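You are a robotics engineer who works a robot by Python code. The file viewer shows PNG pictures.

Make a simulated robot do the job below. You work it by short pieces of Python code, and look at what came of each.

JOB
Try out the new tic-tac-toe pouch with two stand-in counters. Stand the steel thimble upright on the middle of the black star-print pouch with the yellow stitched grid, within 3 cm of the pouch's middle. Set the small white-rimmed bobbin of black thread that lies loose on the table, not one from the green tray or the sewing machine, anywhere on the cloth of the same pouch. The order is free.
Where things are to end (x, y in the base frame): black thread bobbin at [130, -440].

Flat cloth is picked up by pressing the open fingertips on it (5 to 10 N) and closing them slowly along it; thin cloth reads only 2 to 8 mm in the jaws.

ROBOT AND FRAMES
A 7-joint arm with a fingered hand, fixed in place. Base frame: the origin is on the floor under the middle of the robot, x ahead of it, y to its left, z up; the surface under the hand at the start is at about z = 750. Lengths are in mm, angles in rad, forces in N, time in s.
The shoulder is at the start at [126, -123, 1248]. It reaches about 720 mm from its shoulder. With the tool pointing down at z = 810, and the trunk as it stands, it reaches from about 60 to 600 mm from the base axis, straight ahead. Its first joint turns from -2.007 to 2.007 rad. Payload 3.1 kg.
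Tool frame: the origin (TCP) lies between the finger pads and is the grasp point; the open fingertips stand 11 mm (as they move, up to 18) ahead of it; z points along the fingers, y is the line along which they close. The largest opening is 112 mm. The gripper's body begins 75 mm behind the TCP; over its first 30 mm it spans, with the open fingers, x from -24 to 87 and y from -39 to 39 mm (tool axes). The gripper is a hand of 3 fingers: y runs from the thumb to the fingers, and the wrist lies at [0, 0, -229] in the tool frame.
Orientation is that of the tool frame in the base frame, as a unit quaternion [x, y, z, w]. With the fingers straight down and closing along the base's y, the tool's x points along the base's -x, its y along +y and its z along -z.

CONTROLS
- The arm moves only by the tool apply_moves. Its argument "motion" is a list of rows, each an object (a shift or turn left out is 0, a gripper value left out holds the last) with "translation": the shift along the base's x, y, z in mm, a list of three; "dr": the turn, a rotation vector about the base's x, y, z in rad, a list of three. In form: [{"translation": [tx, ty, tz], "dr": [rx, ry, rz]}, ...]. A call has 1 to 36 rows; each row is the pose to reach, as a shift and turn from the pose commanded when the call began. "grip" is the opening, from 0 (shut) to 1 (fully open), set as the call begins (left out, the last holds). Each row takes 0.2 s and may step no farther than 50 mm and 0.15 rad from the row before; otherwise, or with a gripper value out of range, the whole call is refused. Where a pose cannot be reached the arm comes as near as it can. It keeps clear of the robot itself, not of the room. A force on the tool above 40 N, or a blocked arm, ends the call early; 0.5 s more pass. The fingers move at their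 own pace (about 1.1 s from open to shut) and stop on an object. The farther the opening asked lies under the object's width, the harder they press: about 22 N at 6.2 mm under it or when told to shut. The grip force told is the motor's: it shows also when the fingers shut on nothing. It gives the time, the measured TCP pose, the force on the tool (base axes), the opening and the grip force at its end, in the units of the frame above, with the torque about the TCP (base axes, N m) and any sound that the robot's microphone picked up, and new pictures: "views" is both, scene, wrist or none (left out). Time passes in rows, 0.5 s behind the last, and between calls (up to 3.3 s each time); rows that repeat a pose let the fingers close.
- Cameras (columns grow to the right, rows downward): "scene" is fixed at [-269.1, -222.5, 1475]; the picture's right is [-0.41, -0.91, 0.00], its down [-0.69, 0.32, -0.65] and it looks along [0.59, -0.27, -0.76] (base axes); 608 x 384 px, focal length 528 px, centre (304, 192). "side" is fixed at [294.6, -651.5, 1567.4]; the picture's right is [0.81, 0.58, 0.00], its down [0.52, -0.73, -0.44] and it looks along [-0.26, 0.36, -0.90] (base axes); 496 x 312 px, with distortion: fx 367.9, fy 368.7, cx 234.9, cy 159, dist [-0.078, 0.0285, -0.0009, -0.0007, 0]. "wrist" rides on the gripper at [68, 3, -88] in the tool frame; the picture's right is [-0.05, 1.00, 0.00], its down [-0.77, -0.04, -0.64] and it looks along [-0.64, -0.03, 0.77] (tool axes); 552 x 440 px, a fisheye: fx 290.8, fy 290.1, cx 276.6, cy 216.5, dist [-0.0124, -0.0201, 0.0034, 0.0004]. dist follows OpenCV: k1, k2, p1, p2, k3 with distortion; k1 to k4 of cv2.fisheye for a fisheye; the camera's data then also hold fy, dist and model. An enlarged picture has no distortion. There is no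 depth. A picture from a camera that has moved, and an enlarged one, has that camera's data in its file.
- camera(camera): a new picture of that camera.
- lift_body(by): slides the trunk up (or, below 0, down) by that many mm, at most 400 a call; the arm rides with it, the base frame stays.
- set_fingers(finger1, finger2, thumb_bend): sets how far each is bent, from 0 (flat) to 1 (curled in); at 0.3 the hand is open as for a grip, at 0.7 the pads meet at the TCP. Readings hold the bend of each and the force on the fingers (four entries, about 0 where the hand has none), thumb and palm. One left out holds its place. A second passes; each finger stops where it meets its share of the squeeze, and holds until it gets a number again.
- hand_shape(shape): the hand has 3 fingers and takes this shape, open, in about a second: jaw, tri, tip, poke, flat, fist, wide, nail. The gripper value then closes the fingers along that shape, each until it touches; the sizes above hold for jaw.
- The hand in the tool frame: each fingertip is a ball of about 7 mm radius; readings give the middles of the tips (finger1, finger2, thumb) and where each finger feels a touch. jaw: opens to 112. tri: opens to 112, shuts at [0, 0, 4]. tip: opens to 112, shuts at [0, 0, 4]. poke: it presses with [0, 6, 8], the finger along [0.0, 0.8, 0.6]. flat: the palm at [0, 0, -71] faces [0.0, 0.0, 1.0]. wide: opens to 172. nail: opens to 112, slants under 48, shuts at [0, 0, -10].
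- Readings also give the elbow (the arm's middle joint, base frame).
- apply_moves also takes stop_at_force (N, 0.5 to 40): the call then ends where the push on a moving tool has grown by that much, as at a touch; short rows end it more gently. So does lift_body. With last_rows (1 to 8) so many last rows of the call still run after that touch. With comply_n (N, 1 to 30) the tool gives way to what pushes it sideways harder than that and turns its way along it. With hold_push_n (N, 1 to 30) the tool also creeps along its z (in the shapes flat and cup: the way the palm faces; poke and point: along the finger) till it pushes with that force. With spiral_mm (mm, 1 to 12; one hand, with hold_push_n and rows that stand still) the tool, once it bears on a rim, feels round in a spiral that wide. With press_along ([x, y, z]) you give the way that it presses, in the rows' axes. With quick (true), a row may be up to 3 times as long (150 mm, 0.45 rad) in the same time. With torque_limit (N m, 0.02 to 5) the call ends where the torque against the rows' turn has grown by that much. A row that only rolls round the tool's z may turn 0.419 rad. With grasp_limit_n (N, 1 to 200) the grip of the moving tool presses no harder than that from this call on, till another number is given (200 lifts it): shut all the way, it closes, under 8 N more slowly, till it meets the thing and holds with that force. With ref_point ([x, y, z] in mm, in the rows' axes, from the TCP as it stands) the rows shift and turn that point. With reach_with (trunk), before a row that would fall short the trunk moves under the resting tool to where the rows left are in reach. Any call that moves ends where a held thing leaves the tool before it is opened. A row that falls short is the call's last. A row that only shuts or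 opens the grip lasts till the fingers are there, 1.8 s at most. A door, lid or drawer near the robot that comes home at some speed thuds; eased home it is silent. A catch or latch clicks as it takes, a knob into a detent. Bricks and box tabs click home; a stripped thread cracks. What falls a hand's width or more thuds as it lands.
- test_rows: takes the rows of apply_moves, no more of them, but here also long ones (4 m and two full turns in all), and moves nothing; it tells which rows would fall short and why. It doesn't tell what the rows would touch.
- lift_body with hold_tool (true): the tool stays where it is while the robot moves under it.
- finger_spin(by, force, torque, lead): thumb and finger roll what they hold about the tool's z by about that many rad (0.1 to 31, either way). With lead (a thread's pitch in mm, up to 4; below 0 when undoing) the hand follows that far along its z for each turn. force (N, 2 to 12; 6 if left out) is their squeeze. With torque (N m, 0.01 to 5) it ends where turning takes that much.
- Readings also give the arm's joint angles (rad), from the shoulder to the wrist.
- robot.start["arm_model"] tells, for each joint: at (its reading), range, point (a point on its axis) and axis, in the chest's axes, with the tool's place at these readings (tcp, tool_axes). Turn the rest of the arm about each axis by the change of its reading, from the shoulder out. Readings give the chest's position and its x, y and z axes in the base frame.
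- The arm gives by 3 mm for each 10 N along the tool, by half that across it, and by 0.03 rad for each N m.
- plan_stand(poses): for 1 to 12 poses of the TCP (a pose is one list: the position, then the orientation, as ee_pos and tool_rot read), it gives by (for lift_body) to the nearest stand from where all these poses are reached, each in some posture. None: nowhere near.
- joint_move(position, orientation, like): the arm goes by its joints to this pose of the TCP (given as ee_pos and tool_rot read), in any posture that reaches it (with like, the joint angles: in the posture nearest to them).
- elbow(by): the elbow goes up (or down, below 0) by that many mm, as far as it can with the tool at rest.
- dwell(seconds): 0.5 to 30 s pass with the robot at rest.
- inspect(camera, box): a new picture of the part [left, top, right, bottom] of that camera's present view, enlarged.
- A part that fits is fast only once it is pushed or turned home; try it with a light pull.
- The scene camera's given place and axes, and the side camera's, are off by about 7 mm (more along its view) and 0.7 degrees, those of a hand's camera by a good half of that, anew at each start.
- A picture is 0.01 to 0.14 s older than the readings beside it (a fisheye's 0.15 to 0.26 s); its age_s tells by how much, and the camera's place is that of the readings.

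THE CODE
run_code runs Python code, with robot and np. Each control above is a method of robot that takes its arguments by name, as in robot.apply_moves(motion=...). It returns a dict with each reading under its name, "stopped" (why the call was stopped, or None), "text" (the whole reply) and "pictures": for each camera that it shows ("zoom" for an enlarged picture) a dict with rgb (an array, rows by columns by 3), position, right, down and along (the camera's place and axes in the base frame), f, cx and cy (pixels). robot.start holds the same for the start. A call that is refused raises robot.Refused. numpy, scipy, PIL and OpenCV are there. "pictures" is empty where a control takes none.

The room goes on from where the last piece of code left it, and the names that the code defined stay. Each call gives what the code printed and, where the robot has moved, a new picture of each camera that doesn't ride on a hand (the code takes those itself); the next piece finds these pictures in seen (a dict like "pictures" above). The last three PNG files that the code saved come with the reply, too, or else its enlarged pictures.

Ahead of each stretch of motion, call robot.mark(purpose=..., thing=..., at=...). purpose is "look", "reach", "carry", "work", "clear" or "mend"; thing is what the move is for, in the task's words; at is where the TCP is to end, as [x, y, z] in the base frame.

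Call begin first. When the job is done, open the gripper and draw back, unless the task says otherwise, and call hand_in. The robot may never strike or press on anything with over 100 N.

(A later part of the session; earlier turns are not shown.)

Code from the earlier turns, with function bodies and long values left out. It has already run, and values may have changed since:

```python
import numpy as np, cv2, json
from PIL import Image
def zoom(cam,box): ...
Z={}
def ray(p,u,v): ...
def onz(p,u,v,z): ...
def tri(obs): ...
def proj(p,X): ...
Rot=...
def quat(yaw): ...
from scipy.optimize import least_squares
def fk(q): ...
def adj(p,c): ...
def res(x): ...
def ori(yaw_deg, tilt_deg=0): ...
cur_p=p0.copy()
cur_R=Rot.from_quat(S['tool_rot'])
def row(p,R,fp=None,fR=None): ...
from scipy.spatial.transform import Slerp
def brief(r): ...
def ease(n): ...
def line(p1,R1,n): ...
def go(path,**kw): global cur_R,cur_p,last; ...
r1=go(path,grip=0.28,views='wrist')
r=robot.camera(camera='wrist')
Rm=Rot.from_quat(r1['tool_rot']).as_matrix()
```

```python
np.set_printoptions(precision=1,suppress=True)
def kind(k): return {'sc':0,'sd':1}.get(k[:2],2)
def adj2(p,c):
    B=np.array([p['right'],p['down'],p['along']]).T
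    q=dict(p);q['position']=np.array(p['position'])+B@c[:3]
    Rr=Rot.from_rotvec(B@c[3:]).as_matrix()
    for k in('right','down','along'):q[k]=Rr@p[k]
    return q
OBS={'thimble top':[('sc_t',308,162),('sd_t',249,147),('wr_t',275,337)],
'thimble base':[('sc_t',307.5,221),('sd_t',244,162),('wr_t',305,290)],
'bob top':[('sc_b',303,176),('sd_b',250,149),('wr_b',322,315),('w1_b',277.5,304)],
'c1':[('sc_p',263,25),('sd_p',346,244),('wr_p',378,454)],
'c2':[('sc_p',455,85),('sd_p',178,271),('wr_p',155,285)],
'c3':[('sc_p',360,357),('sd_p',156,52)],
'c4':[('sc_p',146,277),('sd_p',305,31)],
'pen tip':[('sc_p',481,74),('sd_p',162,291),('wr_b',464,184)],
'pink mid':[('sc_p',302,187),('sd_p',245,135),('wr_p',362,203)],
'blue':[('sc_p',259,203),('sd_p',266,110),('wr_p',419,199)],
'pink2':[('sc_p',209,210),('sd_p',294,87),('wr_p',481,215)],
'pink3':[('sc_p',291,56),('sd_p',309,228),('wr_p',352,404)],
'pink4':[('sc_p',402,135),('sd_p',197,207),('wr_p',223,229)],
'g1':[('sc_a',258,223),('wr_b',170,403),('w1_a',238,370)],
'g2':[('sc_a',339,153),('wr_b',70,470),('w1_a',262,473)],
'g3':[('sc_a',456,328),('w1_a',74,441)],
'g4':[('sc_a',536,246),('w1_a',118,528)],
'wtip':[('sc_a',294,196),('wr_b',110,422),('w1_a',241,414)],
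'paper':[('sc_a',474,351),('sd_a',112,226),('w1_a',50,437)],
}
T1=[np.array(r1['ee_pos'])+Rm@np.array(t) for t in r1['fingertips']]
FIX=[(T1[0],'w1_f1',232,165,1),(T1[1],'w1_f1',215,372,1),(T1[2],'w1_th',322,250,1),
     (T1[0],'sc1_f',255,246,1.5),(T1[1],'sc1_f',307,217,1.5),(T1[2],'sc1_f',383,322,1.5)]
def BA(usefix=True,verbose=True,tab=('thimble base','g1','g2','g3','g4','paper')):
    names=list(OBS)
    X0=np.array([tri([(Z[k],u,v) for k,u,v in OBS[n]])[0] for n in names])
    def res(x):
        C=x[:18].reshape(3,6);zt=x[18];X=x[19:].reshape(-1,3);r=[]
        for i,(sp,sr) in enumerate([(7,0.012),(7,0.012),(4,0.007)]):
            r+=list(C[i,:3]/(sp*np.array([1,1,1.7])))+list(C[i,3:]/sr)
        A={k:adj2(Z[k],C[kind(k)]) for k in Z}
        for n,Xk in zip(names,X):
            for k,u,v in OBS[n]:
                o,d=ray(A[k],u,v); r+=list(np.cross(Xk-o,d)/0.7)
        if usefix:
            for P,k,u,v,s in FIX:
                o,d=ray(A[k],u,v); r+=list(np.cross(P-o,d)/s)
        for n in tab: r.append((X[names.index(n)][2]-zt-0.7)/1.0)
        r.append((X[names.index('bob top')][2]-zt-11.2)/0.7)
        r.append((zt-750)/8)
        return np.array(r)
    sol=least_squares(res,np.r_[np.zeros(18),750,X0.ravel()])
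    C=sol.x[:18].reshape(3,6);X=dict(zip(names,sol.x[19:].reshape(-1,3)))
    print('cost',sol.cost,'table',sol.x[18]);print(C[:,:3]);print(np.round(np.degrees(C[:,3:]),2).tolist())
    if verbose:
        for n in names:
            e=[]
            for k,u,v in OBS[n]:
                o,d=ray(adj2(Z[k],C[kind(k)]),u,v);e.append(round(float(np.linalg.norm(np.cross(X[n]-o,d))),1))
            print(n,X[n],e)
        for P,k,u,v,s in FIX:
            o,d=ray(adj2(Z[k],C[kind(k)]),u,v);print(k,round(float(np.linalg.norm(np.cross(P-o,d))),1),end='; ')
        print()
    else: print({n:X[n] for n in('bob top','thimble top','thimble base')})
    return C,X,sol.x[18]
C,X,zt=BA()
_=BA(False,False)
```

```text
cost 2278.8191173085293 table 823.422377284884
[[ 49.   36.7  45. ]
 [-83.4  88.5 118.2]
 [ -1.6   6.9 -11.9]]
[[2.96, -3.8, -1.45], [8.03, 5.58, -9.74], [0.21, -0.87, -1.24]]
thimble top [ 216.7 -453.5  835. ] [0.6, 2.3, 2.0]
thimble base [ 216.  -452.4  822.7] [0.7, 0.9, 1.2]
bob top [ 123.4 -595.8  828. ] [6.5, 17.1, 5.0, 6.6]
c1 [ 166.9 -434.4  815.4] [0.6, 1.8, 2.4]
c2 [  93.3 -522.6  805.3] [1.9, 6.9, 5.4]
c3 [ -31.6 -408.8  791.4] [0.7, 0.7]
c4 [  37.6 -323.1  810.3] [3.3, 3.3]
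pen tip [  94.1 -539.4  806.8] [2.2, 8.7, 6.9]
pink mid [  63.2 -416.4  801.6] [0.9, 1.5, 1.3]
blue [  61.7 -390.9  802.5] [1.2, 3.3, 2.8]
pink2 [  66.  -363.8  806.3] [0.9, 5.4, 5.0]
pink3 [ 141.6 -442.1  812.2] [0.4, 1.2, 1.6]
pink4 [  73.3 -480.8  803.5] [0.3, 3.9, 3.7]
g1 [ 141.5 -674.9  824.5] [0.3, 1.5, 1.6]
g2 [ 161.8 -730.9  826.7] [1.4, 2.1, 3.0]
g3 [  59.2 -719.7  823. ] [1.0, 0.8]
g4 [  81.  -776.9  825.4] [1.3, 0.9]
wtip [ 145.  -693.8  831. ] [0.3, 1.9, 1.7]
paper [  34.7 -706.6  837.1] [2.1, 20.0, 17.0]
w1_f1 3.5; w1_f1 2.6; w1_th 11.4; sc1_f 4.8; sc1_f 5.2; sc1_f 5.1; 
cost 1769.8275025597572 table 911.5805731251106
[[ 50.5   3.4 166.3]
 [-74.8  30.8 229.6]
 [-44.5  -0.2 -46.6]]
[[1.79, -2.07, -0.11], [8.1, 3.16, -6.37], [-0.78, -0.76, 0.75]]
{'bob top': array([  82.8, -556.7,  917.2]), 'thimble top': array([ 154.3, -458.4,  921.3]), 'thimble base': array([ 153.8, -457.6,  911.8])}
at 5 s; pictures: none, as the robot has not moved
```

```python
print(onz(Z['sd_a'],112,226,752),onz(Z['sc_a'],474,351,752))
OBS['paper']=[('sc_a',474,351),('w1_a',50,437)]
C,X,zt=BA()
_=BA(False,False)
```

```text
[ -81.4 -757.9  752. ] [  49.3 -787.1  752. ]
cost 12.377322120432654 table 754.0022098940459
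[[-1.3  4.8  3. ]
 [ 1.9  0.2 14.8]
 [ 2.2  5.5  8.5]]
[[-0.22, -0.59, -0.07], [0.14, 0.48, 0.34], [0.06, 0.05, 0.65]]
thimble top [ 250.9 -463.2  773.8] [0.2, 0.3, 0.2]
thimble base [ 251.3 -463.6  754.9] [0.0, 0.2, 0.2]
bob top [ 131.3 -621.6  765.1] [0.3, 0.5, 0.3, 0.3]
c1 [ 192.4 -438.3  755.7] [0.2, 0.1, 0.3]
c2 [  97.9 -531.1  756.3] [0.1, 0.4, 0.4]
c3 [ -35.7 -392.5  756. ] [0.5, 0.5]
c4 [  57.5 -301.6  755.3] [0.0, 0.0]
pen tip [  97.4 -550.4  757.4] [0.4, 0.3, 0.2]
pink mid [  72.7 -409.7  755.7] [0.2, 0.2, 0.3]
blue [  73.4 -381.4  755.6] [0.3, 0.2, 0.3]
pink2 [  80.8 -351.5  757.4] [0.1, 0.1, 0.2]
pink3 [ 161.3 -444.6  756.9] [0.2, 0.1, 0.1]
pink4 [  78.6 -482.   757.9] [0.2, 0.2, 0.2]
g1 [ 158.6 -718.8  754.7] [0.2, 0.2, 0.3]
g2 [ 181.7 -788.   754.5] [0.2, 0.2, 0.2]
g3 [  61.6 -768.9  754.6] [0.4, 0.3]
g4 [  85.5 -839.3  755.4] [0.6, 0.5]
wtip [ 162.8 -742.9  760.1] [0.2, 0.2, 0.2]
paper [  46.9 -767.4  754.4] [0.3, 0.3]
w1_f1 1.1; w1_f1 0.7; w1_th 1.0; sc1_f 1.5; sc1_f 0.5; sc1_f 1.5; 
cost 8.831312075011823 table 753.9507653863662
[[-2.8  4.   2.3]
 [ 2.5  0.2 14.3]
 [ 3.8  4.1  7.8]]
[[-0.31, -0.62, -0.38], [0.21, 0.46, 0.06], [-0.08, 0.19, 0.35]]
{'bob top': array([ 132.4, -620.6,  765.1]), 'thimble top': array([ 251.2, -461.2,  773.6]), 'thimble base': array([ 251.6, -461.6,  754.8])}
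at 5 s; pictures: none, as the robot has not moved
```

```python
robot.mark(purpose='reach',thing='black thread bobbin',at=[131,-622,767])
r2=robot.lift_body(by=-195)
print(r2['text'])
cur_p=cur_p+np.array([0,0,-195.])
w=robot.camera(camera='wrist');W2=w['pictures']['wrist']
Image.fromarray(W2['rgb']).save('a.png')
Z['w2_b']=zoom('wrist',[215,70,355,250])
Image.fromarray(Z['w2_b']['rgb']).save('b.png')
print(proj(adj2(Z['w2_b'],C[2]),X['bob top']),Z['w2_b']['position'])
```

```text
time_s: 8.3
ee_pos: [126.4, -628.5, 801.0]
tool_rot: [0.665, 0.742, -0.057, 0.065]
contact_force: [0.2, 1.1, -0.2]
wrist_torque: [0.02, 0.0, -0.03]
grip_width: 32.0
gripper_force: 0.0
shape: jaw
bend: [0.59, 0.59, 0.58]
finger forces: [0.1, 0.0, 0.0, 0.0, 0.0, 0.0]
fingertips: [[10.6, 22.3, 4.4], [-10.0, 22.0, 3.8], [-0.7, -23.0, 2.7]]
joint angles: [1.415, 0.065, 1.297, 0.759, 0.005, 0.909, -1.592]
elbow: [98.7, -373.9, 1103.3]
trunk travel left (down, up): [-650.0, 340.0]
chest position: [-0.4, -2.2, 1071.2]
chest axes: [[1.0, 0.0, 0.0005], [0.0, 1.0, 0.0022], [-0.0005, -0.0022, 1.0]]
[249.  184.9] [ 122.8 -547.7  875.6]
at 8 s; pictures: scene, side, a.png, b.png
```

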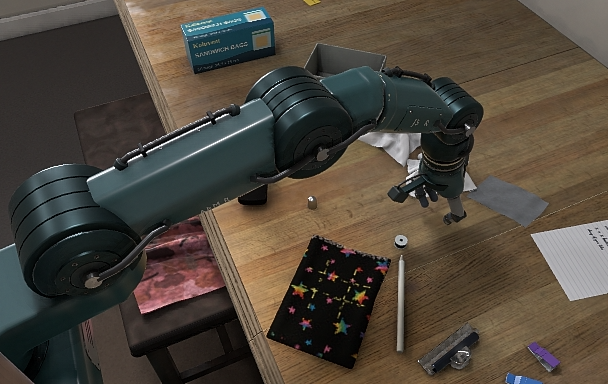

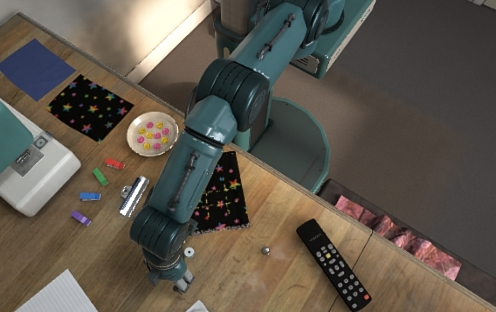

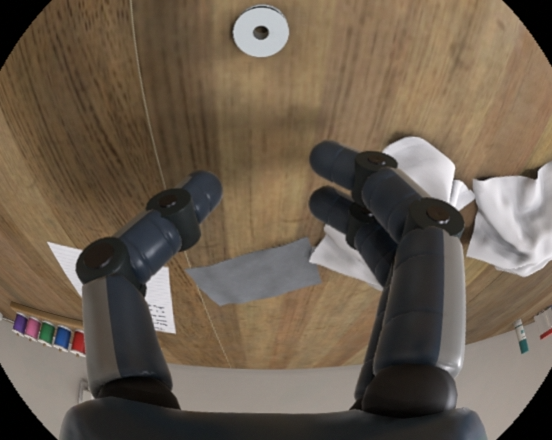

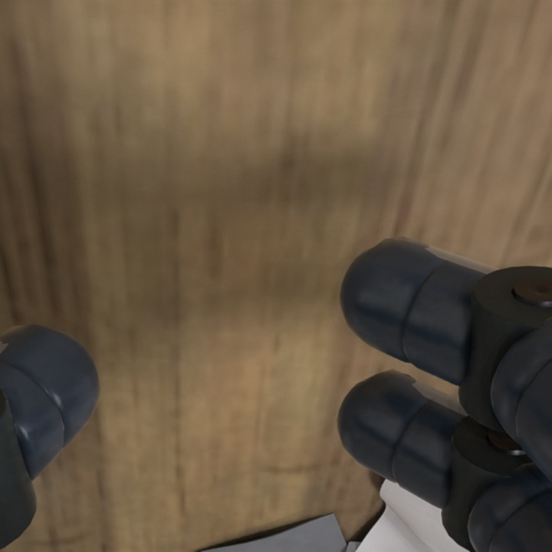

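```python
Z['w2_b']=zoom('wrist',[220,0,304,70])
Z['sc2_b']=zoom('scene',[371,220,431,264])
Z['sd2_b']=zoom('side',[160,228,220,272])
for n,k in zip('abc',['w2_b','sc2_b','sd2_b']):
    Image.fromarray(Z[k]['rgb']).save(n+'.png'); print(k,Z[k]['f'],Z[k]['cx'],Z[k]['cy'])
```

```text
w2_b 1361.2 365.0 1309.0
sc2_b 4603.8 -542.5 -244.4
sd2_b 2556.4 562.5 -480.3
at 8 s; pictures: a.png, b.png, c.png
```

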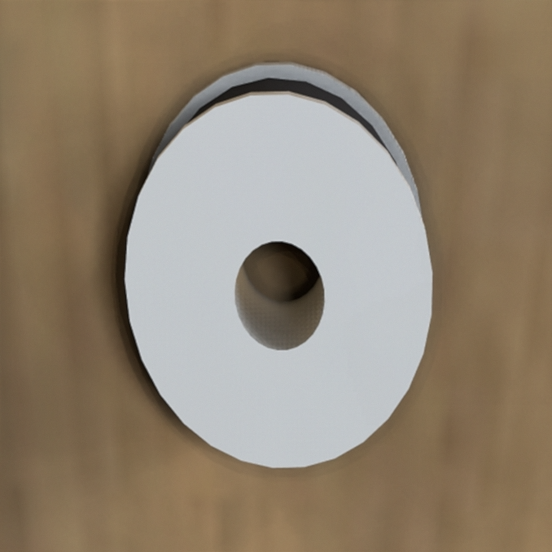

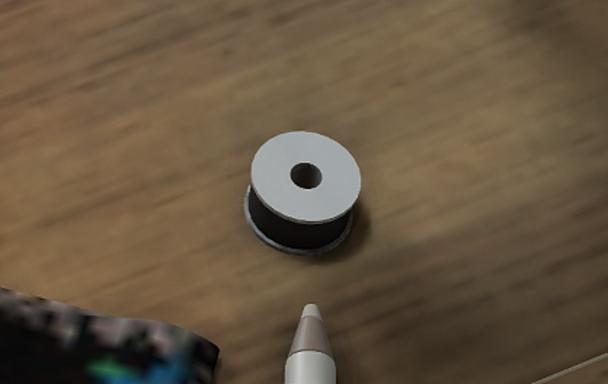

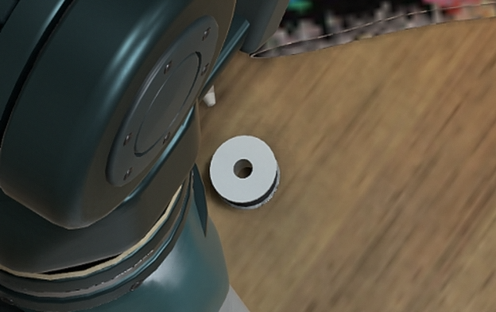

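```python
OBS['bob2']=[('w2_b',280,296),('sc2_b',306,175.5),('sd2_b',243,168.5)]
print(tri([(adj2(Z[k],C[kind(k)]),u,v) for k,u,v in OBS['bob2']]))
for k,u,v in OBS['bob2']: print(k,onz(adj2(Z[k],C[kind(k)]),u,v,765.1))
pw=adj2(Z['w2_b'],C[2])
print('dia',np.linalg.norm(onz(pw,125,285,765.1)-onz(pw,433,285,765.1)), 'dia scene',np.linalg.norm(onz(adj2(Z['sc2_b'],C[0]),251,176,765.1)-onz(adj2(Z['sc2_b'],C[0]),361.5,176,765.1)))
Z['w2_a']=zoom('wrist',[150,200,400,350])
Z['sc2_t']=zoom('scene',[282,180,342,224])
Z['sc2_p']=zoom('scene',[240,225,420,380])
for n,k in zip('abc',['w2_a','sc2_t','sc2_p']):
    Image.fromarray(Z[k]['rgb']).save(n+'.png')
for n in ['g1','g2','g3','g4','wtip','paper']: print(n,proj(adj2(Z['w2_a'],C[2]),X[n]))
```

```text
(array([ 120.9, -568.1,  767.4]), [13.5, 7.4, 6.9])
w2_b [ 123.4 -582.2  765.1]
sc2_b [ 118.6 -561.2  765.1]
sd2_b [ 119.2 -561.   765.1]
dia 20.180441150446782 dia scene 20.507556245112447
g1 [338.4 186. ]
g2 [367.2 274.9]
g3 [ 96.7 250.9]
g4 [168.8 320.6]
wtip [341.8 233.5]
paper [ 60.8 248.3]
at 8 s; pictures: a.png, b.png, c.png
```

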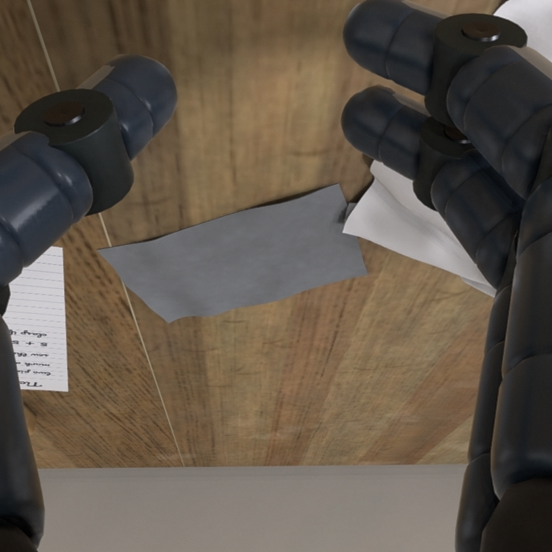

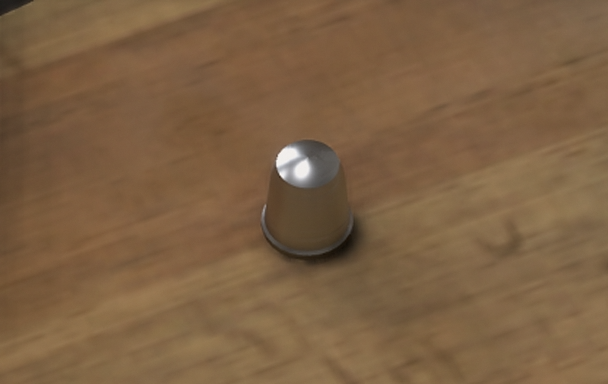

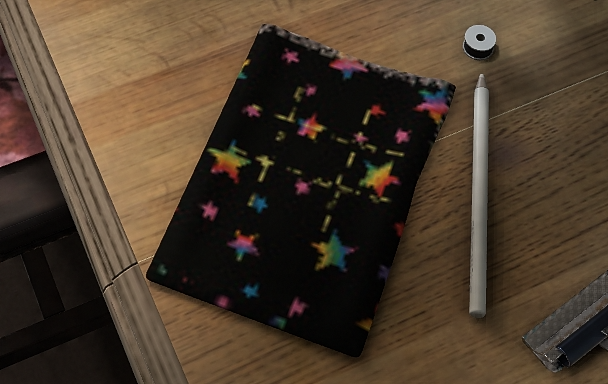

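```python
robot.mark(purpose='look',thing='black thread bobbin',at=[127,-630,800])
r=robot.dwell(seconds=0.6);print(r['text'])
w=robot.camera(camera='wrist');Image.fromarray(w['pictures']['wrist']['rgb']).save('a.png')
Z['sc3_b']=zoom('scene',[371,220,431,264])
Z['sd3_b']=zoom('side',[160,228,220,272])
Image.fromarray(Z['sc3_b']['rgb']).save('b.png');Image.fromarray(Z['sd3_b']['rgb']).save('c.png')
```

```text
time_s: 8.9
ee_pos: [126.7, -628.4, 800.5]
tool_rot: [0.665, 0.742, -0.057, 0.065]
contact_force: [-0.8, -0.1, -0.4]
mean force: [0.43, -0.23, -0.19]
wrist_torque: [-0.01, -0.02, -0.01]
grip_width: 32.0
gripper_force: 0.0
shape: jaw
bend: [0.59, 0.59, 0.58]
finger forces: [0.0, 0.0, 0.0, 0.0, 0.0, 0.1]
fingertips: [[10.6, 22.3, 4.4], [-10.0, 22.0, 3.8], [-0.7, -23.0, 2.7]]
joint angles: [1.415, 0.065, 1.299, 0.759, 0.005, 0.909, -1.592]
elbow: [98.7, -373.9, 1103.3]
trunk travel left (down, up): [-650.0, 340.0]
chest position: [-0.3, -2.3, 1071.3]
chest axes: [[1.0, 0.0, 0.0005], [0.0, 1.0, 0.0022], [-0.0005, -0.0022, 1.0]]
at 9 s; pictures: scene, side, a.png, b.png, c.png
```

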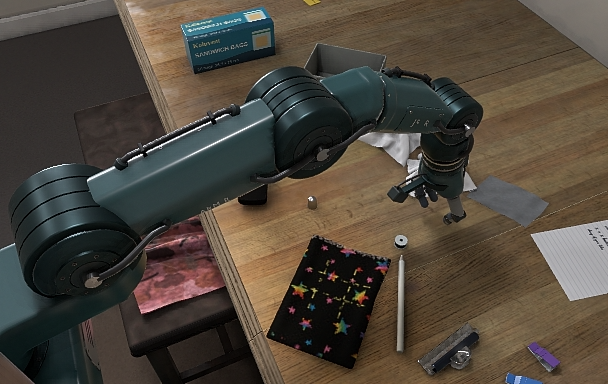

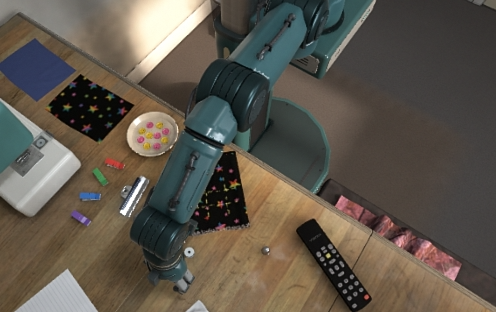

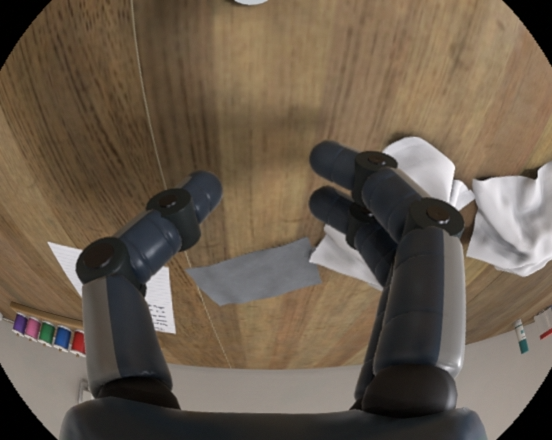

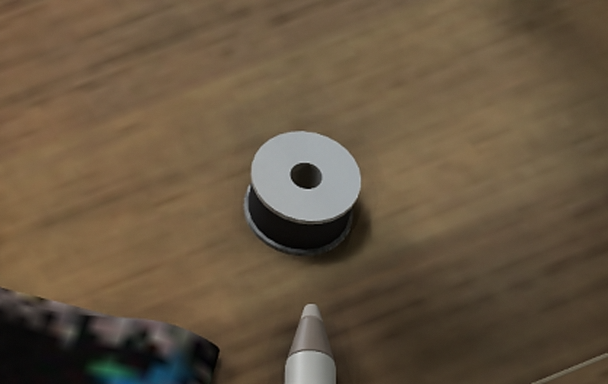

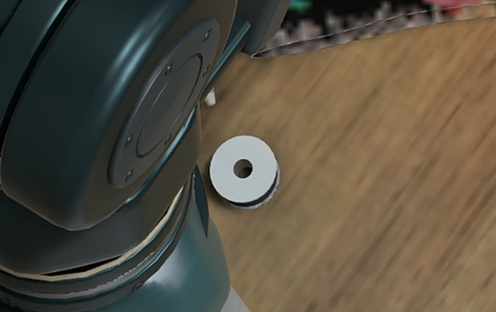

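```python
OG=ori(-45,0)
path=line([118,-562.5,788],OG,8)
t=robot.test_rows(motion=[row(*w) for w in path]+[row([118,-562.5,765],OG)])['text'];print(t)
if t.startswith('every'):
    robot.mark(purpose='reach',thing='black thread bobbin',at=[118,-562,766])
    r3=go(path,views='wrist')
    Image.fromarray(r3['pictures']['wrist']['rgb']).save('a.png')
    Z['w3_b']=zoom('wrist',[190,90,370,250])
    Image.fromarray(Z['w3_b']['rgb']).save('b.png')
    print(proj(adj2(Z['w3_b'],C[2]),[119,-561,765.1]),Z['w3_b']['position'])
```

```text
every row is in reach
fingertips at the last pose, as now bent (base frame): [[126.0, -540.0, 761.0], [141.0, -554.0, 761.0], [102.0, -579.0, 762.0]]
time_s: 10.8
ee_pos: [118.6, -563.3, 787.7]
tool_rot: [0.384, 0.923, 0.0, 0.002]
contact_force: [0.5, 0.2, 0.5]
wrist_torque: [0.02, 0.0, -0.02]
grip_width: 32.0
gripper_force: 0.1
shape: jaw
bend: [0.59, 0.59, 0.58]
finger forces: [0.1, 0.1, 0.0, 0.1, 0.1, 0.0]
fingertips: [[10.6, 22.3, 4.4], [-10.0, 22.0, 3.8], [-0.7, -23.0, 2.7]]
joint angles: [1.48, -0.017, 1.148, 1.121, 0.005, 0.869, -2.25]
elbow: [99.4, -370.4, 1139.1]
joints allow a turn about the tool's z of: [5.411, -0.873]
trunk travel left (down, up): [-650.0, 340.0]
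chest position: [-0.4, -2.1, 1071.2]
chest axes: [[1.0, 0.0, 0.0005], [0.0, 1.0, 0.0021], [-0.0005, -0.0021, 1.0]]
[260.6 255.3] [  73.1 -513.6  875.5]
at 11 s; pictures: scene, side, a.png, b.png
```

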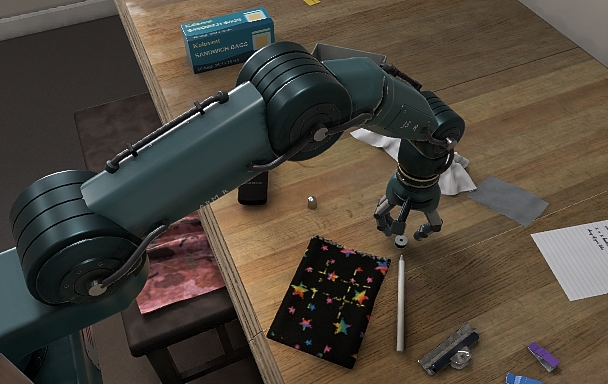

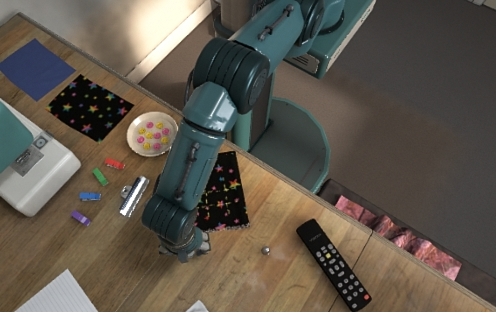

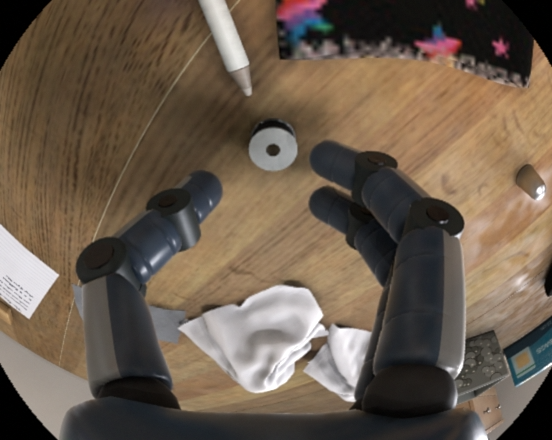

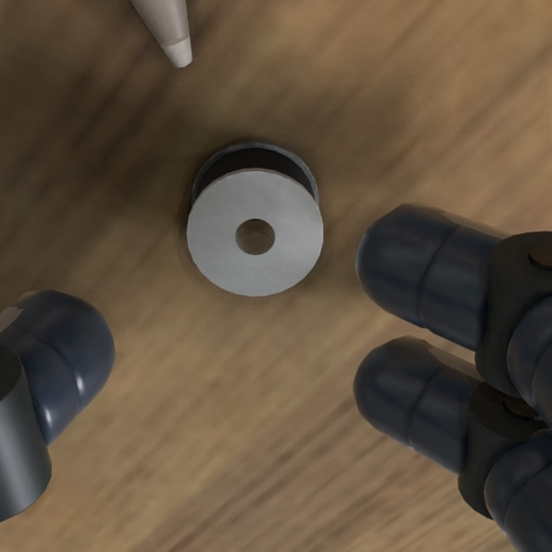

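```python
Z['w3_c']=zoom('wrist',[225,20,325,120])
Z['w3_d']=zoom('wrist',[470,40,552,220])
Image.fromarray(Z['w3_c']['rgb']).save('a.png');Image.fromarray(Z['w3_d']['rgb']).save('b.png')
for n in ['c2','pen tip']: print(n,proj(adj2(Z['w3_c'],C[2]),X[n]))
for n in ['c1','thimble top','thimble base']: print(n,proj(adj2(Z['w3_d'],C[2]),X[n]))
print('pen',proj(adj2(Z['w3_b'],C[2]),X['pen tip']))
OBS['bob2']=[('w3_b',255,236.5),('sc2_b',306,175.5),('sd2_b',243,168.5)]
print(tri([(adj2(Z[k],C[kind(k)]),u,v) for k,u,v in OBS['bob2']]))
pw=adj2(Z['w3_b'],C[2])
for z in [763,765,767]: print(z,onz(pw,255,236.5,z),np.linalg.norm(onz(pw,187,234,z)-onz(pw,324,234,z)))
```

```text
c2 [322.4 293.4]
pen tip [182.6 461.9]
c1 [352.  381.8]
thimble top [344.1 528.6]
thimble base [307.  509.1]
pen [193.8  83.2]
(array([ 118.4, -560.9,  763.4]), [1.5, 1.3, 0.5])
763 [ 117.1 -560.1  763. ] 20.342639725077653
765 [ 116.4 -559.3  765. ] 19.971017310653327
767 [ 115.8 -558.6  767. ] 19.59939489622908
at 11 s; pictures: a.png, b.png
```

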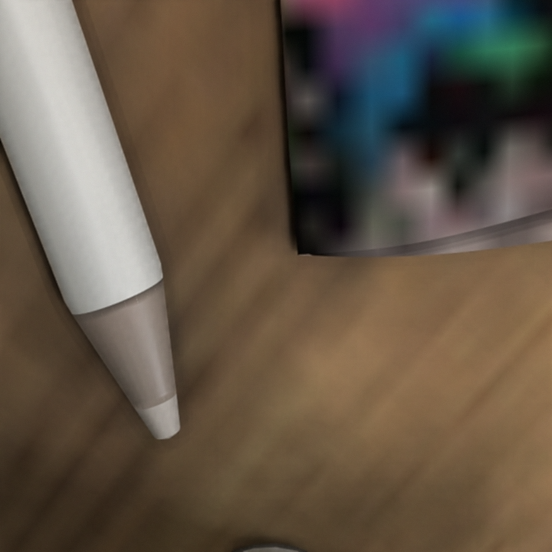

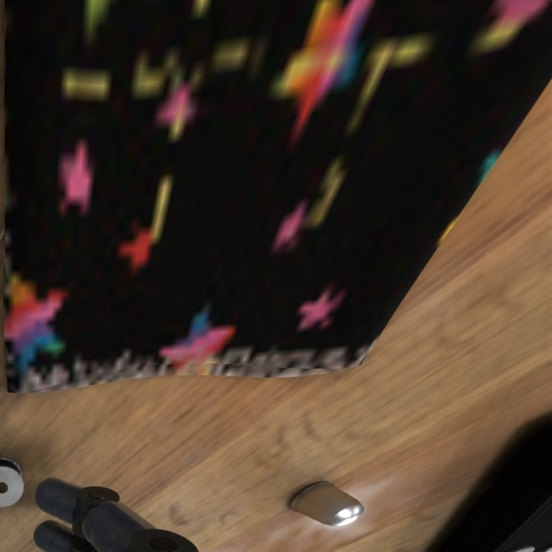

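```python
OBS['pen tip']+= [('w3_b',184,65)]
OBS['c2']+=[('w3_c',297,254)]
OBS['c1']+=[('w3_d',360,366)]
OBS['pink3']+=[('w3_d',320,309)]
OBS['pink4']+=[('w3_d',77,178)]
OBS['thimble top']+=[('w3_d',349,516)]
for n,(u,v) in {'g1':(338,183.5),'g2':(367,274),'g3':(98,250),'g4':(168,323),'wtip':(343,232),'paper':(62.5,247)}.items(): OBS[n]+=[('w2_a',u,v)]
C,X,zt=BA()
```

```text
cost 37.94275979259993 table 750.0526115833552
[[-0.4 -0.2  2.7]
 [ 0.1 -1.  15.6]
 [ 2.9  7.2 13.7]]
[[-0.7, -0.66, -0.12], [-0.06, 0.58, 0.29], [0.77, -0.22, 0.85]]
thimble top [ 251.1 -463.1  768.5] [0.8, 0.3, 0.8, 1.7]
thimble base [ 251.5 -463.8  750.6] [0.3, 0.3, 0.4]
bob top [ 131.2 -622.8  761. ] [0.3, 0.4, 0.6, 0.5]
c1 [ 192.3 -438.2  751.8] [0.3, 0.5, 0.6, 0.9]
c2 [  97.4 -532.1  752. ] [0.4, 0.3, 0.7, 0.8]
c3 [ -36.2 -393.   751.9] [0.6, 0.6]
c4 [  57.2 -301.4  750.9] [0.1, 0.1]
pen tip [  97.2 -551.4  753.4] [0.4, 0.2, 0.4, 0.4]
pink mid [  72.7 -410.   751.3] [0.1, 0.5, 0.6]
blue [  73.4 -381.5  751.1] [0.2, 0.3, 0.2]
pink2 [  81.  -351.5  752.8] [0.1, 0.3, 0.3]
pink3 [ 161.2 -444.7  752.5] [0.3, 0.3, 0.8, 1.1]
pink4 [  78.1 -482.6  753.6] [0.4, 0.1, 0.5, 0.8]
g1 [ 158.  -719.7  751.1] [0.3, 0.6, 0.5, 0.5]
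g2 [ 180.6 -788.3  750.9] [0.4, 0.3, 0.4, 0.1]
g3 [  61.6 -770.1  750.4] [0.4, 0.5, 0.8]
g4 [  84.9 -839.6  751.9] [0.7, 0.9, 0.6]
wtip [ 162.2 -743.4  756.8] [0.2, 0.4, 0.1, 0.5]
paper [  46.9 -768.8  750.1] [0.7, 0.9, 0.9]
bob2 [ 118.9 -561.9  760.7] [0.2, 0.3, 0.1]
w1_f1 2.7; w1_f1 0.3; w1_th 1.2; sc1_f 0.5; sc1_f 0.9; sc1_f 2.1;
at 11 s; pictures: none, as the robot has not moved
```

```python
robot.mark(purpose='reach',thing='black thread bobbin',at=[117,-562,763])
zs=[783.5,778.5,773.5,769.5,767,765.6,764.4,763.2,762,761,760]
path=[(np.array([117.3,-561.8,z]),OG) for z in zs]
path.append((np.array([117.3,-561.8,761.5]),OG))
r4=go(path,stop_at_force=2.5,last_rows=1,views='wrist')
Image.fromarray(r4['pictures']['wrist']['rgb']).save('a.png')
Z['w4_b']=zoom('wrist',[190,110,370,270])
Image.fromarray(Z['w4_b']['rgb']).save('b.png')
Z['sc4_b']=zoom('scene',[361,210,451,274]);Image.fromarray(Z['sc4_b']['rgb']).save('c.png')
```

```text
time_s: 13.9
ee_pos: [116.7, -561.7, 762.6]
tool_rot: [0.385, 0.923, 0.001, 0.001]
contact_force: [-0.5, 0.4, -0.8]
wrist_torque: [0.0, 0.01, 0.01]
grip_width: 32.8
gripper_force: 0.0
shape: jaw
bend: [0.59, 0.59, 0.58]
finger forces: [0.0, 0.0, 0.0, 0.0, 0.0, 0.0]
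fingertips: [[10.6, 22.3, 4.4], [-10.0, 22.0, 3.8], [-0.7, -23.0, 2.7]]
joint angles: [1.48, -0.01, 1.215, 1.1, 0.005, 0.824, -2.253]
elbow: [96.8, -371.8, 1122.8]
joints allow a turn about the tool's z of: [5.411, -0.873]
a touch in row 11; it went on from row 12
trunk travel left (down, up): [-649.0, 341.0]
chest position: [-0.4, -2.2, 1071.3]
chest axes: [[1.0, 0.0, 0.0006], [0.0, 1.0, 0.0021], [-0.0006, -0.0021, 1.0]]
at 14 s; pictures: scene, side, a.png, b.png, c.png
```

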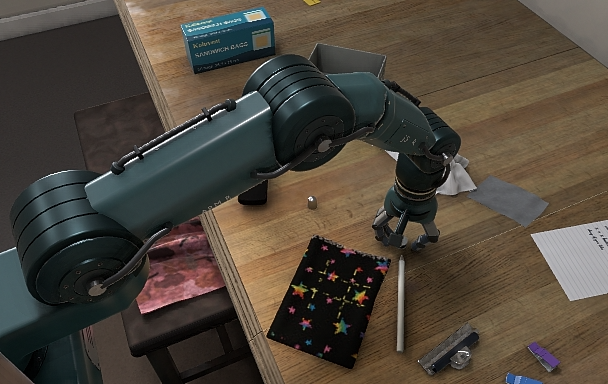

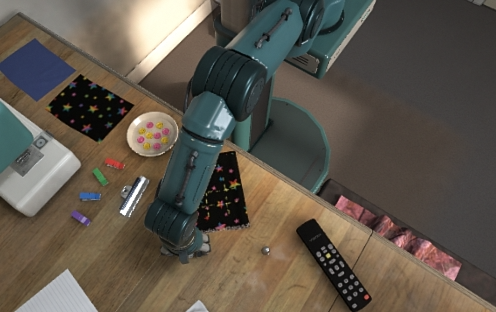

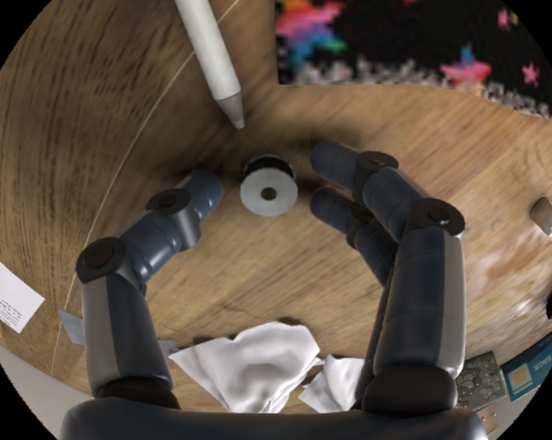

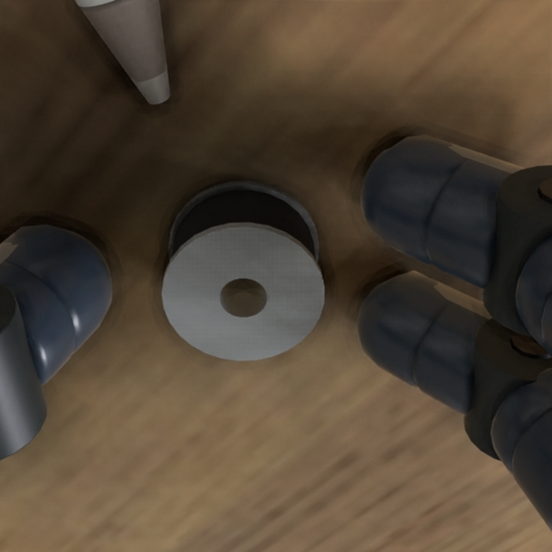

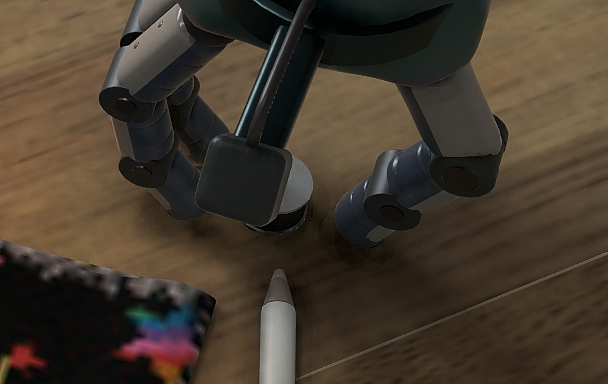

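```python
cur_p=np.array(r4['ee_pos'],float)
robot.mark(purpose='reach',thing='black thread bobbin',at=[117,-562,763])
r5=go([(cur_p.copy(),OG)],grip=0.0,grasp_limit_n=8,views='wrist')
Z['w5_b']=zoom('wrist',[190,110,370,270])
Image.fromarray(Z['w5_b']['rgb']).save('b.png')
```

```text
time_s: 15.2
ee_pos: [116.8, -561.6, 762.4]
tool_rot: [0.385, 0.923, 0.001, 0.001]
contact_force: [-0.6, -0.3, 0.7]
mean force: [0.21, 0.15, -0.04]
wrist_torque: [0.04, -0.01, 0.01]
grip_width: 14.3
gripper_force: 4.6
shape: jaw
bend: [0.67, 0.66, 0.63]
finger forces: [1.1, 1.8, 0.1, 0.0, 2.8, 0.0]
fingertips: [[10.0, 11.0, 3.6], [-9.7, 13.3, 3.8], [-0.2, -16.6, 3.1]]
touch: [[5.3, 7.9, 3.7], [-6.8, 8.1, 3.9], [0.1, -9.9, 2.4]]
joint angles: [1.48, -0.01, 1.215, 1.1, 0.005, 0.826, -2.253]
elbow: [96.4, -371.7, 1124.0]
joints allow a turn about the tool's z of: [5.411, -0.873]
trunk travel left (down, up): [-649.0, 341.0]
chest position: [-0.4, -2.2, 1071.2]
chest axes: [[1.0, 0.0, 0.0006], [0.0, 1.0, 0.0021], [-0.0006, -0.0021, 1.0]]
at 15 s; pictures: scene, side, b.png
```

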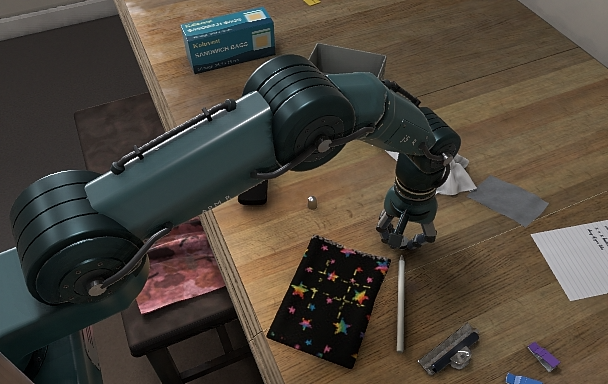

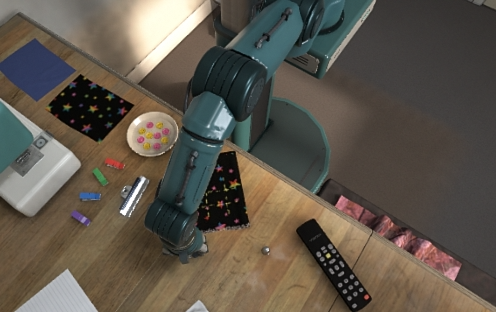

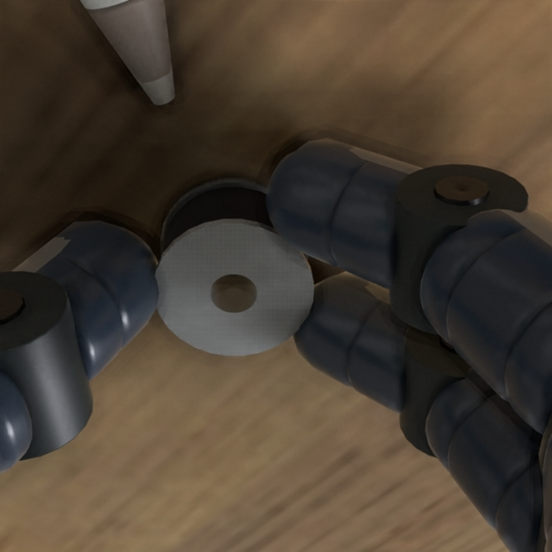

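```python
def arc(p1,R1,n,h0,h1):
    P0=cur_p.copy();P3=np.array(p1,float);P1=P0+[0,0,h0];P2=P3+[0,0,h1]
    sl=Slerp([0,1],Rot.concatenate([cur_R,R1]))
    return [((1-s)**3*P0+3*(1-s)**2*s*P1+3*(1-s)*s*s*P2+s**3*P3,sl(min(s,1.0))) for s in ease(n)]
path=arc([129.4,-439.4,776],OG,13,55,35)
t=robot.test_rows(motion=[row(*w) for w in path]+[row([129.4,-439.4,763],OG)])['text'];print(t)
if t.startswith('every'):
    robot.mark(purpose='carry',thing='black thread bobbin',at=[129,-439,765])
    r6=go(path,views='wrist')
    Image.fromarray(r6['pictures']['wrist']['rgb']).save('a.png')
    Z['w6_b']=zoom('wrist',[190,110,370,270])
    Image.fromarray(Z['w6_b']['rgb']).save('b.png')
    Z['w6_p']=zoom('wrist',[120,0,450,260])
    Image.fromarray(Z['w6_p']['rgb']).save('c.png')
```

```text
every row is in reach
fingertips at the last pose, as now bent (base frame): [[131.0, -425.0, 760.0], [146.0, -438.0, 760.0], [119.0, -451.0, 761.0]]
time_s: 18.9
ee_pos: [129.1, -440.3, 775.6]
tool_rot: [0.385, 0.923, 0.001, 0.001]
contact_force: [0.3, 0.0, 0.0]
wrist_torque: [0.0, -0.01, -0.01]
grip_width: 13.0
gripper_force: 6.6
shape: jaw
bend: [0.67, 0.66, 0.65]
finger forces: [2.2, 3.9, 0.0, 0.0, 5.4, 0.1]
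fingertips: [[10.0, 11.0, 3.6], [-10.4, 12.6, 5.1], [0.5, -15.2, 3.4]]
touch: [[5.7, 7.9, 4.5], [-7.1, 8.9, 4.8], [0.0, -8.5, 2.9]]
joint angles: [1.433, -0.026, 0.82, 1.974, 0.012, 0.346, -2.199]
elbow: [110.8, -331.3, 1208.7]
joints allow a turn about the tool's z of: [5.411, -0.873]
trunk travel left (down, up): [-649.0, 341.0]
chest position: [-0.3, -1.8, 1071.2]
chest axes: [[1.0, 0.0, 0.0004], [0.0, 1.0, 0.0017], [-0.0004, -0.0017, 1.0]]
at 19 s; pictures: scene, side, a.png, b.png, c.png
```

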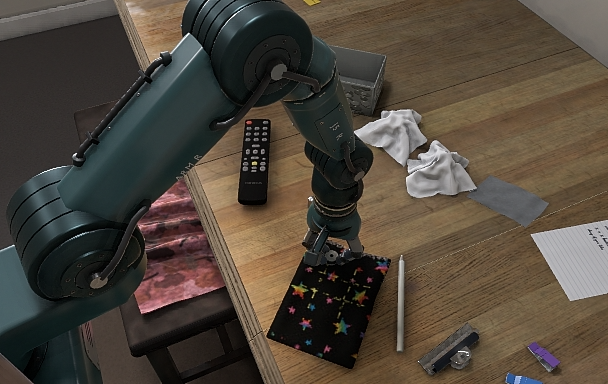

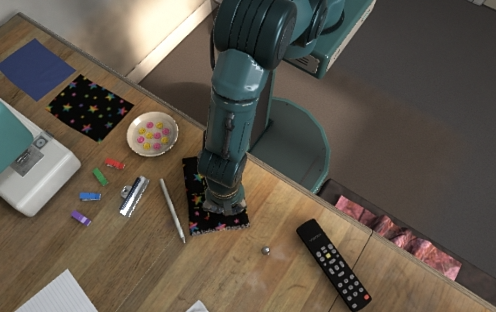

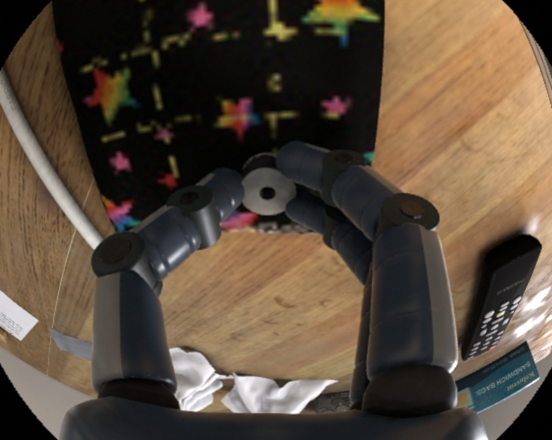

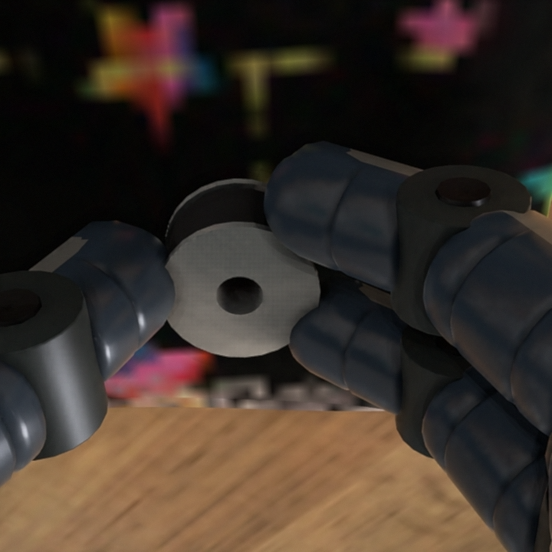

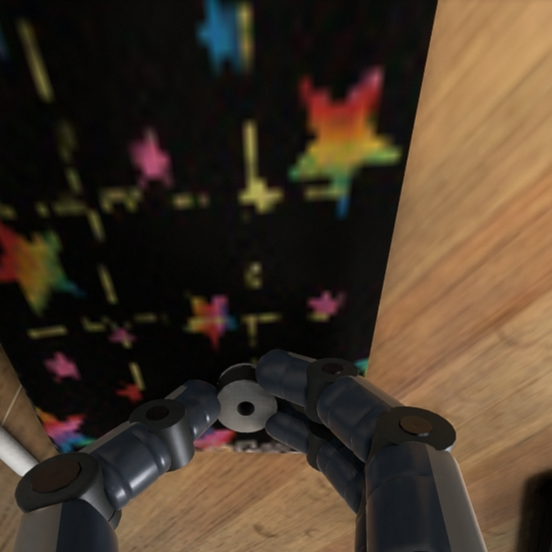

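```python
OBS['multi']=[('w6_p',211,317),('wr_p',343,294),('sc_p',311,125)]
print(tri([(adj2(Z[k],C[kind(k)]),u,v) for k,u,v in OBS['multi']]))
print(tri([(adj2(Z[k],C[kind(k)]),u,v) for k,u,v in [('w6_p',151,158),('wr_p',362,203),('sc_p',302,187)]]))
robot.mark(purpose='carry',thing='black thread bobbin',at=[129,-439,765])
zs=[773.5,771.5,770,768.8,767.7,766.7,765.7,764.7,763.7,762.7,761.7]
path=[(np.array([129.4,-439.4,z]),OG) for z in zs]
path.append((np.array([129.4,-439.4,762.4]),OG))
r7=go(path,stop_at_force=2.0,last_rows=1,views='wrist')
Z['w7_b']=zoom('wrist',[190,110,370,270])
Image.fromarray(Z['w7_b']['rgb']).save('b.png')
Z['sc7_b']=zoom('scene',[291,225,381,289]);Image.fromarray(Z['sc7_b']['rgb']).save('c.png')
```

```text
(array([ 107.8, -432.8,  754.2]), [1.3, 1.7, 0.5])
(array([  72.8, -411.1,  750.3]), [1.7, 0.8, 0.9])
time_s: 21.5
ee_pos: [131.0, -438.6, 763.3]
tool_rot: [0.385, 0.923, 0.001, 0.001]
contact_force: [-0.5, -0.2, 1.3]
wrist_torque: [0.01, 0.0, 0.02]
grip_width: 13.0
gripper_force: 8.2
shape: jaw
bend: [0.69, 0.66, 0.64]
finger forces: [2.7, 5.2, 0.0, 0.1, 6.5, 0.0]
fingertips: [[9.8, 8.9, 4.3], [-10.4, 13.1, 4.1], [-0.3, -13.4, 2.9]]
touch: [[6.0, 5.9, 5.7], [-8.0, 9.2, 3.8], [0.7, -8.8, 3.5]]
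joint angles: [1.431, -0.026, 0.869, 1.958, 0.014, 0.311, -2.201]
elbow: [110.9, -333.7, 1197.9]
joints allow a turn about the tool's z of: [5.411, -0.873]
trunk travel left (down, up): [-649.0, 341.0]
chest position: [-1.3, -0.6, 1070.5]
chest axes: [[1.0, 0.0, 0.0005], [0.0, 1.0, 0.0016], [-0.0005, -0.0016, 1.0]]
at 22 s; pictures: scene, side, b.png, c.png
```

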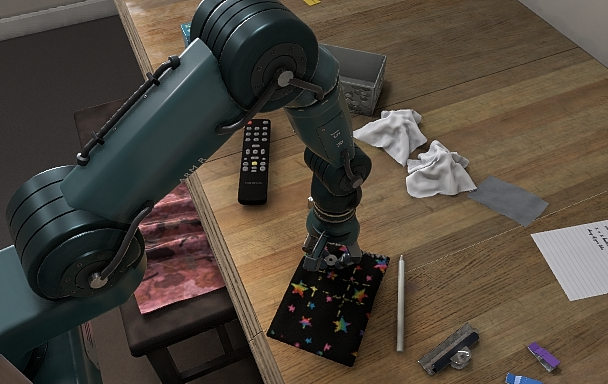

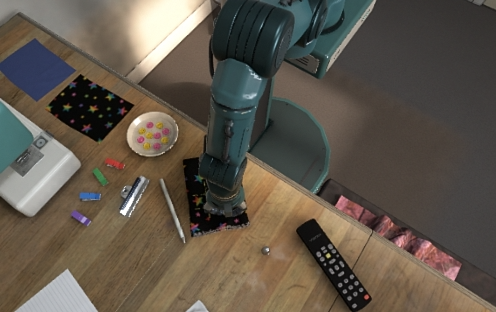

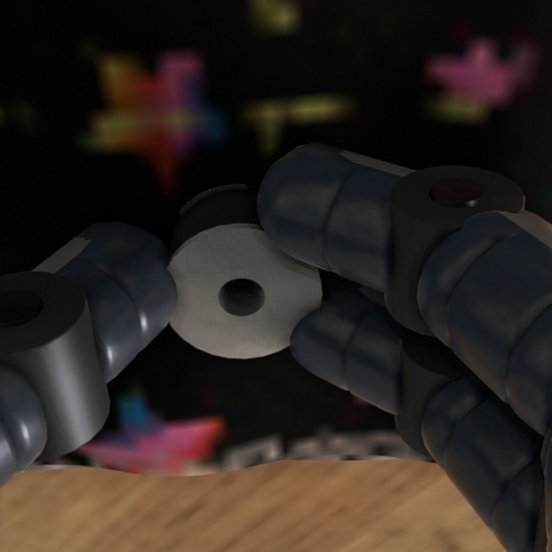

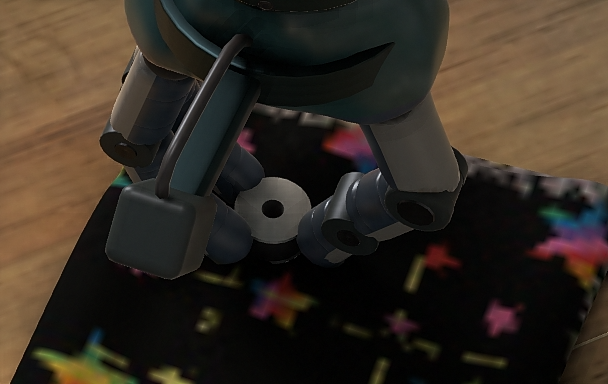

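```python
robot.mark(purpose='clear',thing='black thread bobbin',at=[129,-439,790])
path=[(cur_p+[0,0,dz],OG) for dz in [1.2,2.2,4,10,19,27]]
r8=go(path,grip=0.28,views='wrist')
Z['w8_b']=zoom('wrist',[190,80,370,240])
Image.fromarray(Z['w8_b']['rgb']).save('a.png')
Z['sc8_b']=zoom('scene',[291,225,381,289]);Image.fromarray(Z['sc8_b']['rgb']).save('b.png')
```

```text
time_s: 23.3
ee_pos: [128.3, -439.8, 788.7]
tool_rot: [0.385, 0.923, 0.001, 0.001]
contact_force: [0.2, 0.1, -0.5]
wrist_torque: [0.02, 0.01, -0.01]
grip_width: 31.7
gripper_force: 0.0
shape: jaw
bend: [0.59, 0.59, 0.59]
finger forces: [0.0, 0.0, 0.0, 0.1, 0.1, 0.0]
fingertips: [[10.3, 23.3, 4.3], [-9.7, 21.3, 3.9], [0.0, -22.4, 3.4]]
joint angles: [1.433, -0.023, 0.77, 1.993, 0.01, 0.375, -2.201]
elbow: [110.1, -323.3, 1218.1]
joints allow a turn about the tool's z of: [5.411, -0.873]
trunk travel left (down, up): [-649.0, 341.0]
chest position: [-1.3, -0.6, 1070.4]
chest axes: [[1.0, 0.0, 0.0005], [0.0, 1.0, 0.0016], [-0.0005, -0.0016, 1.0]]
at 23 s; pictures: scene, side, a.png, b.png
```

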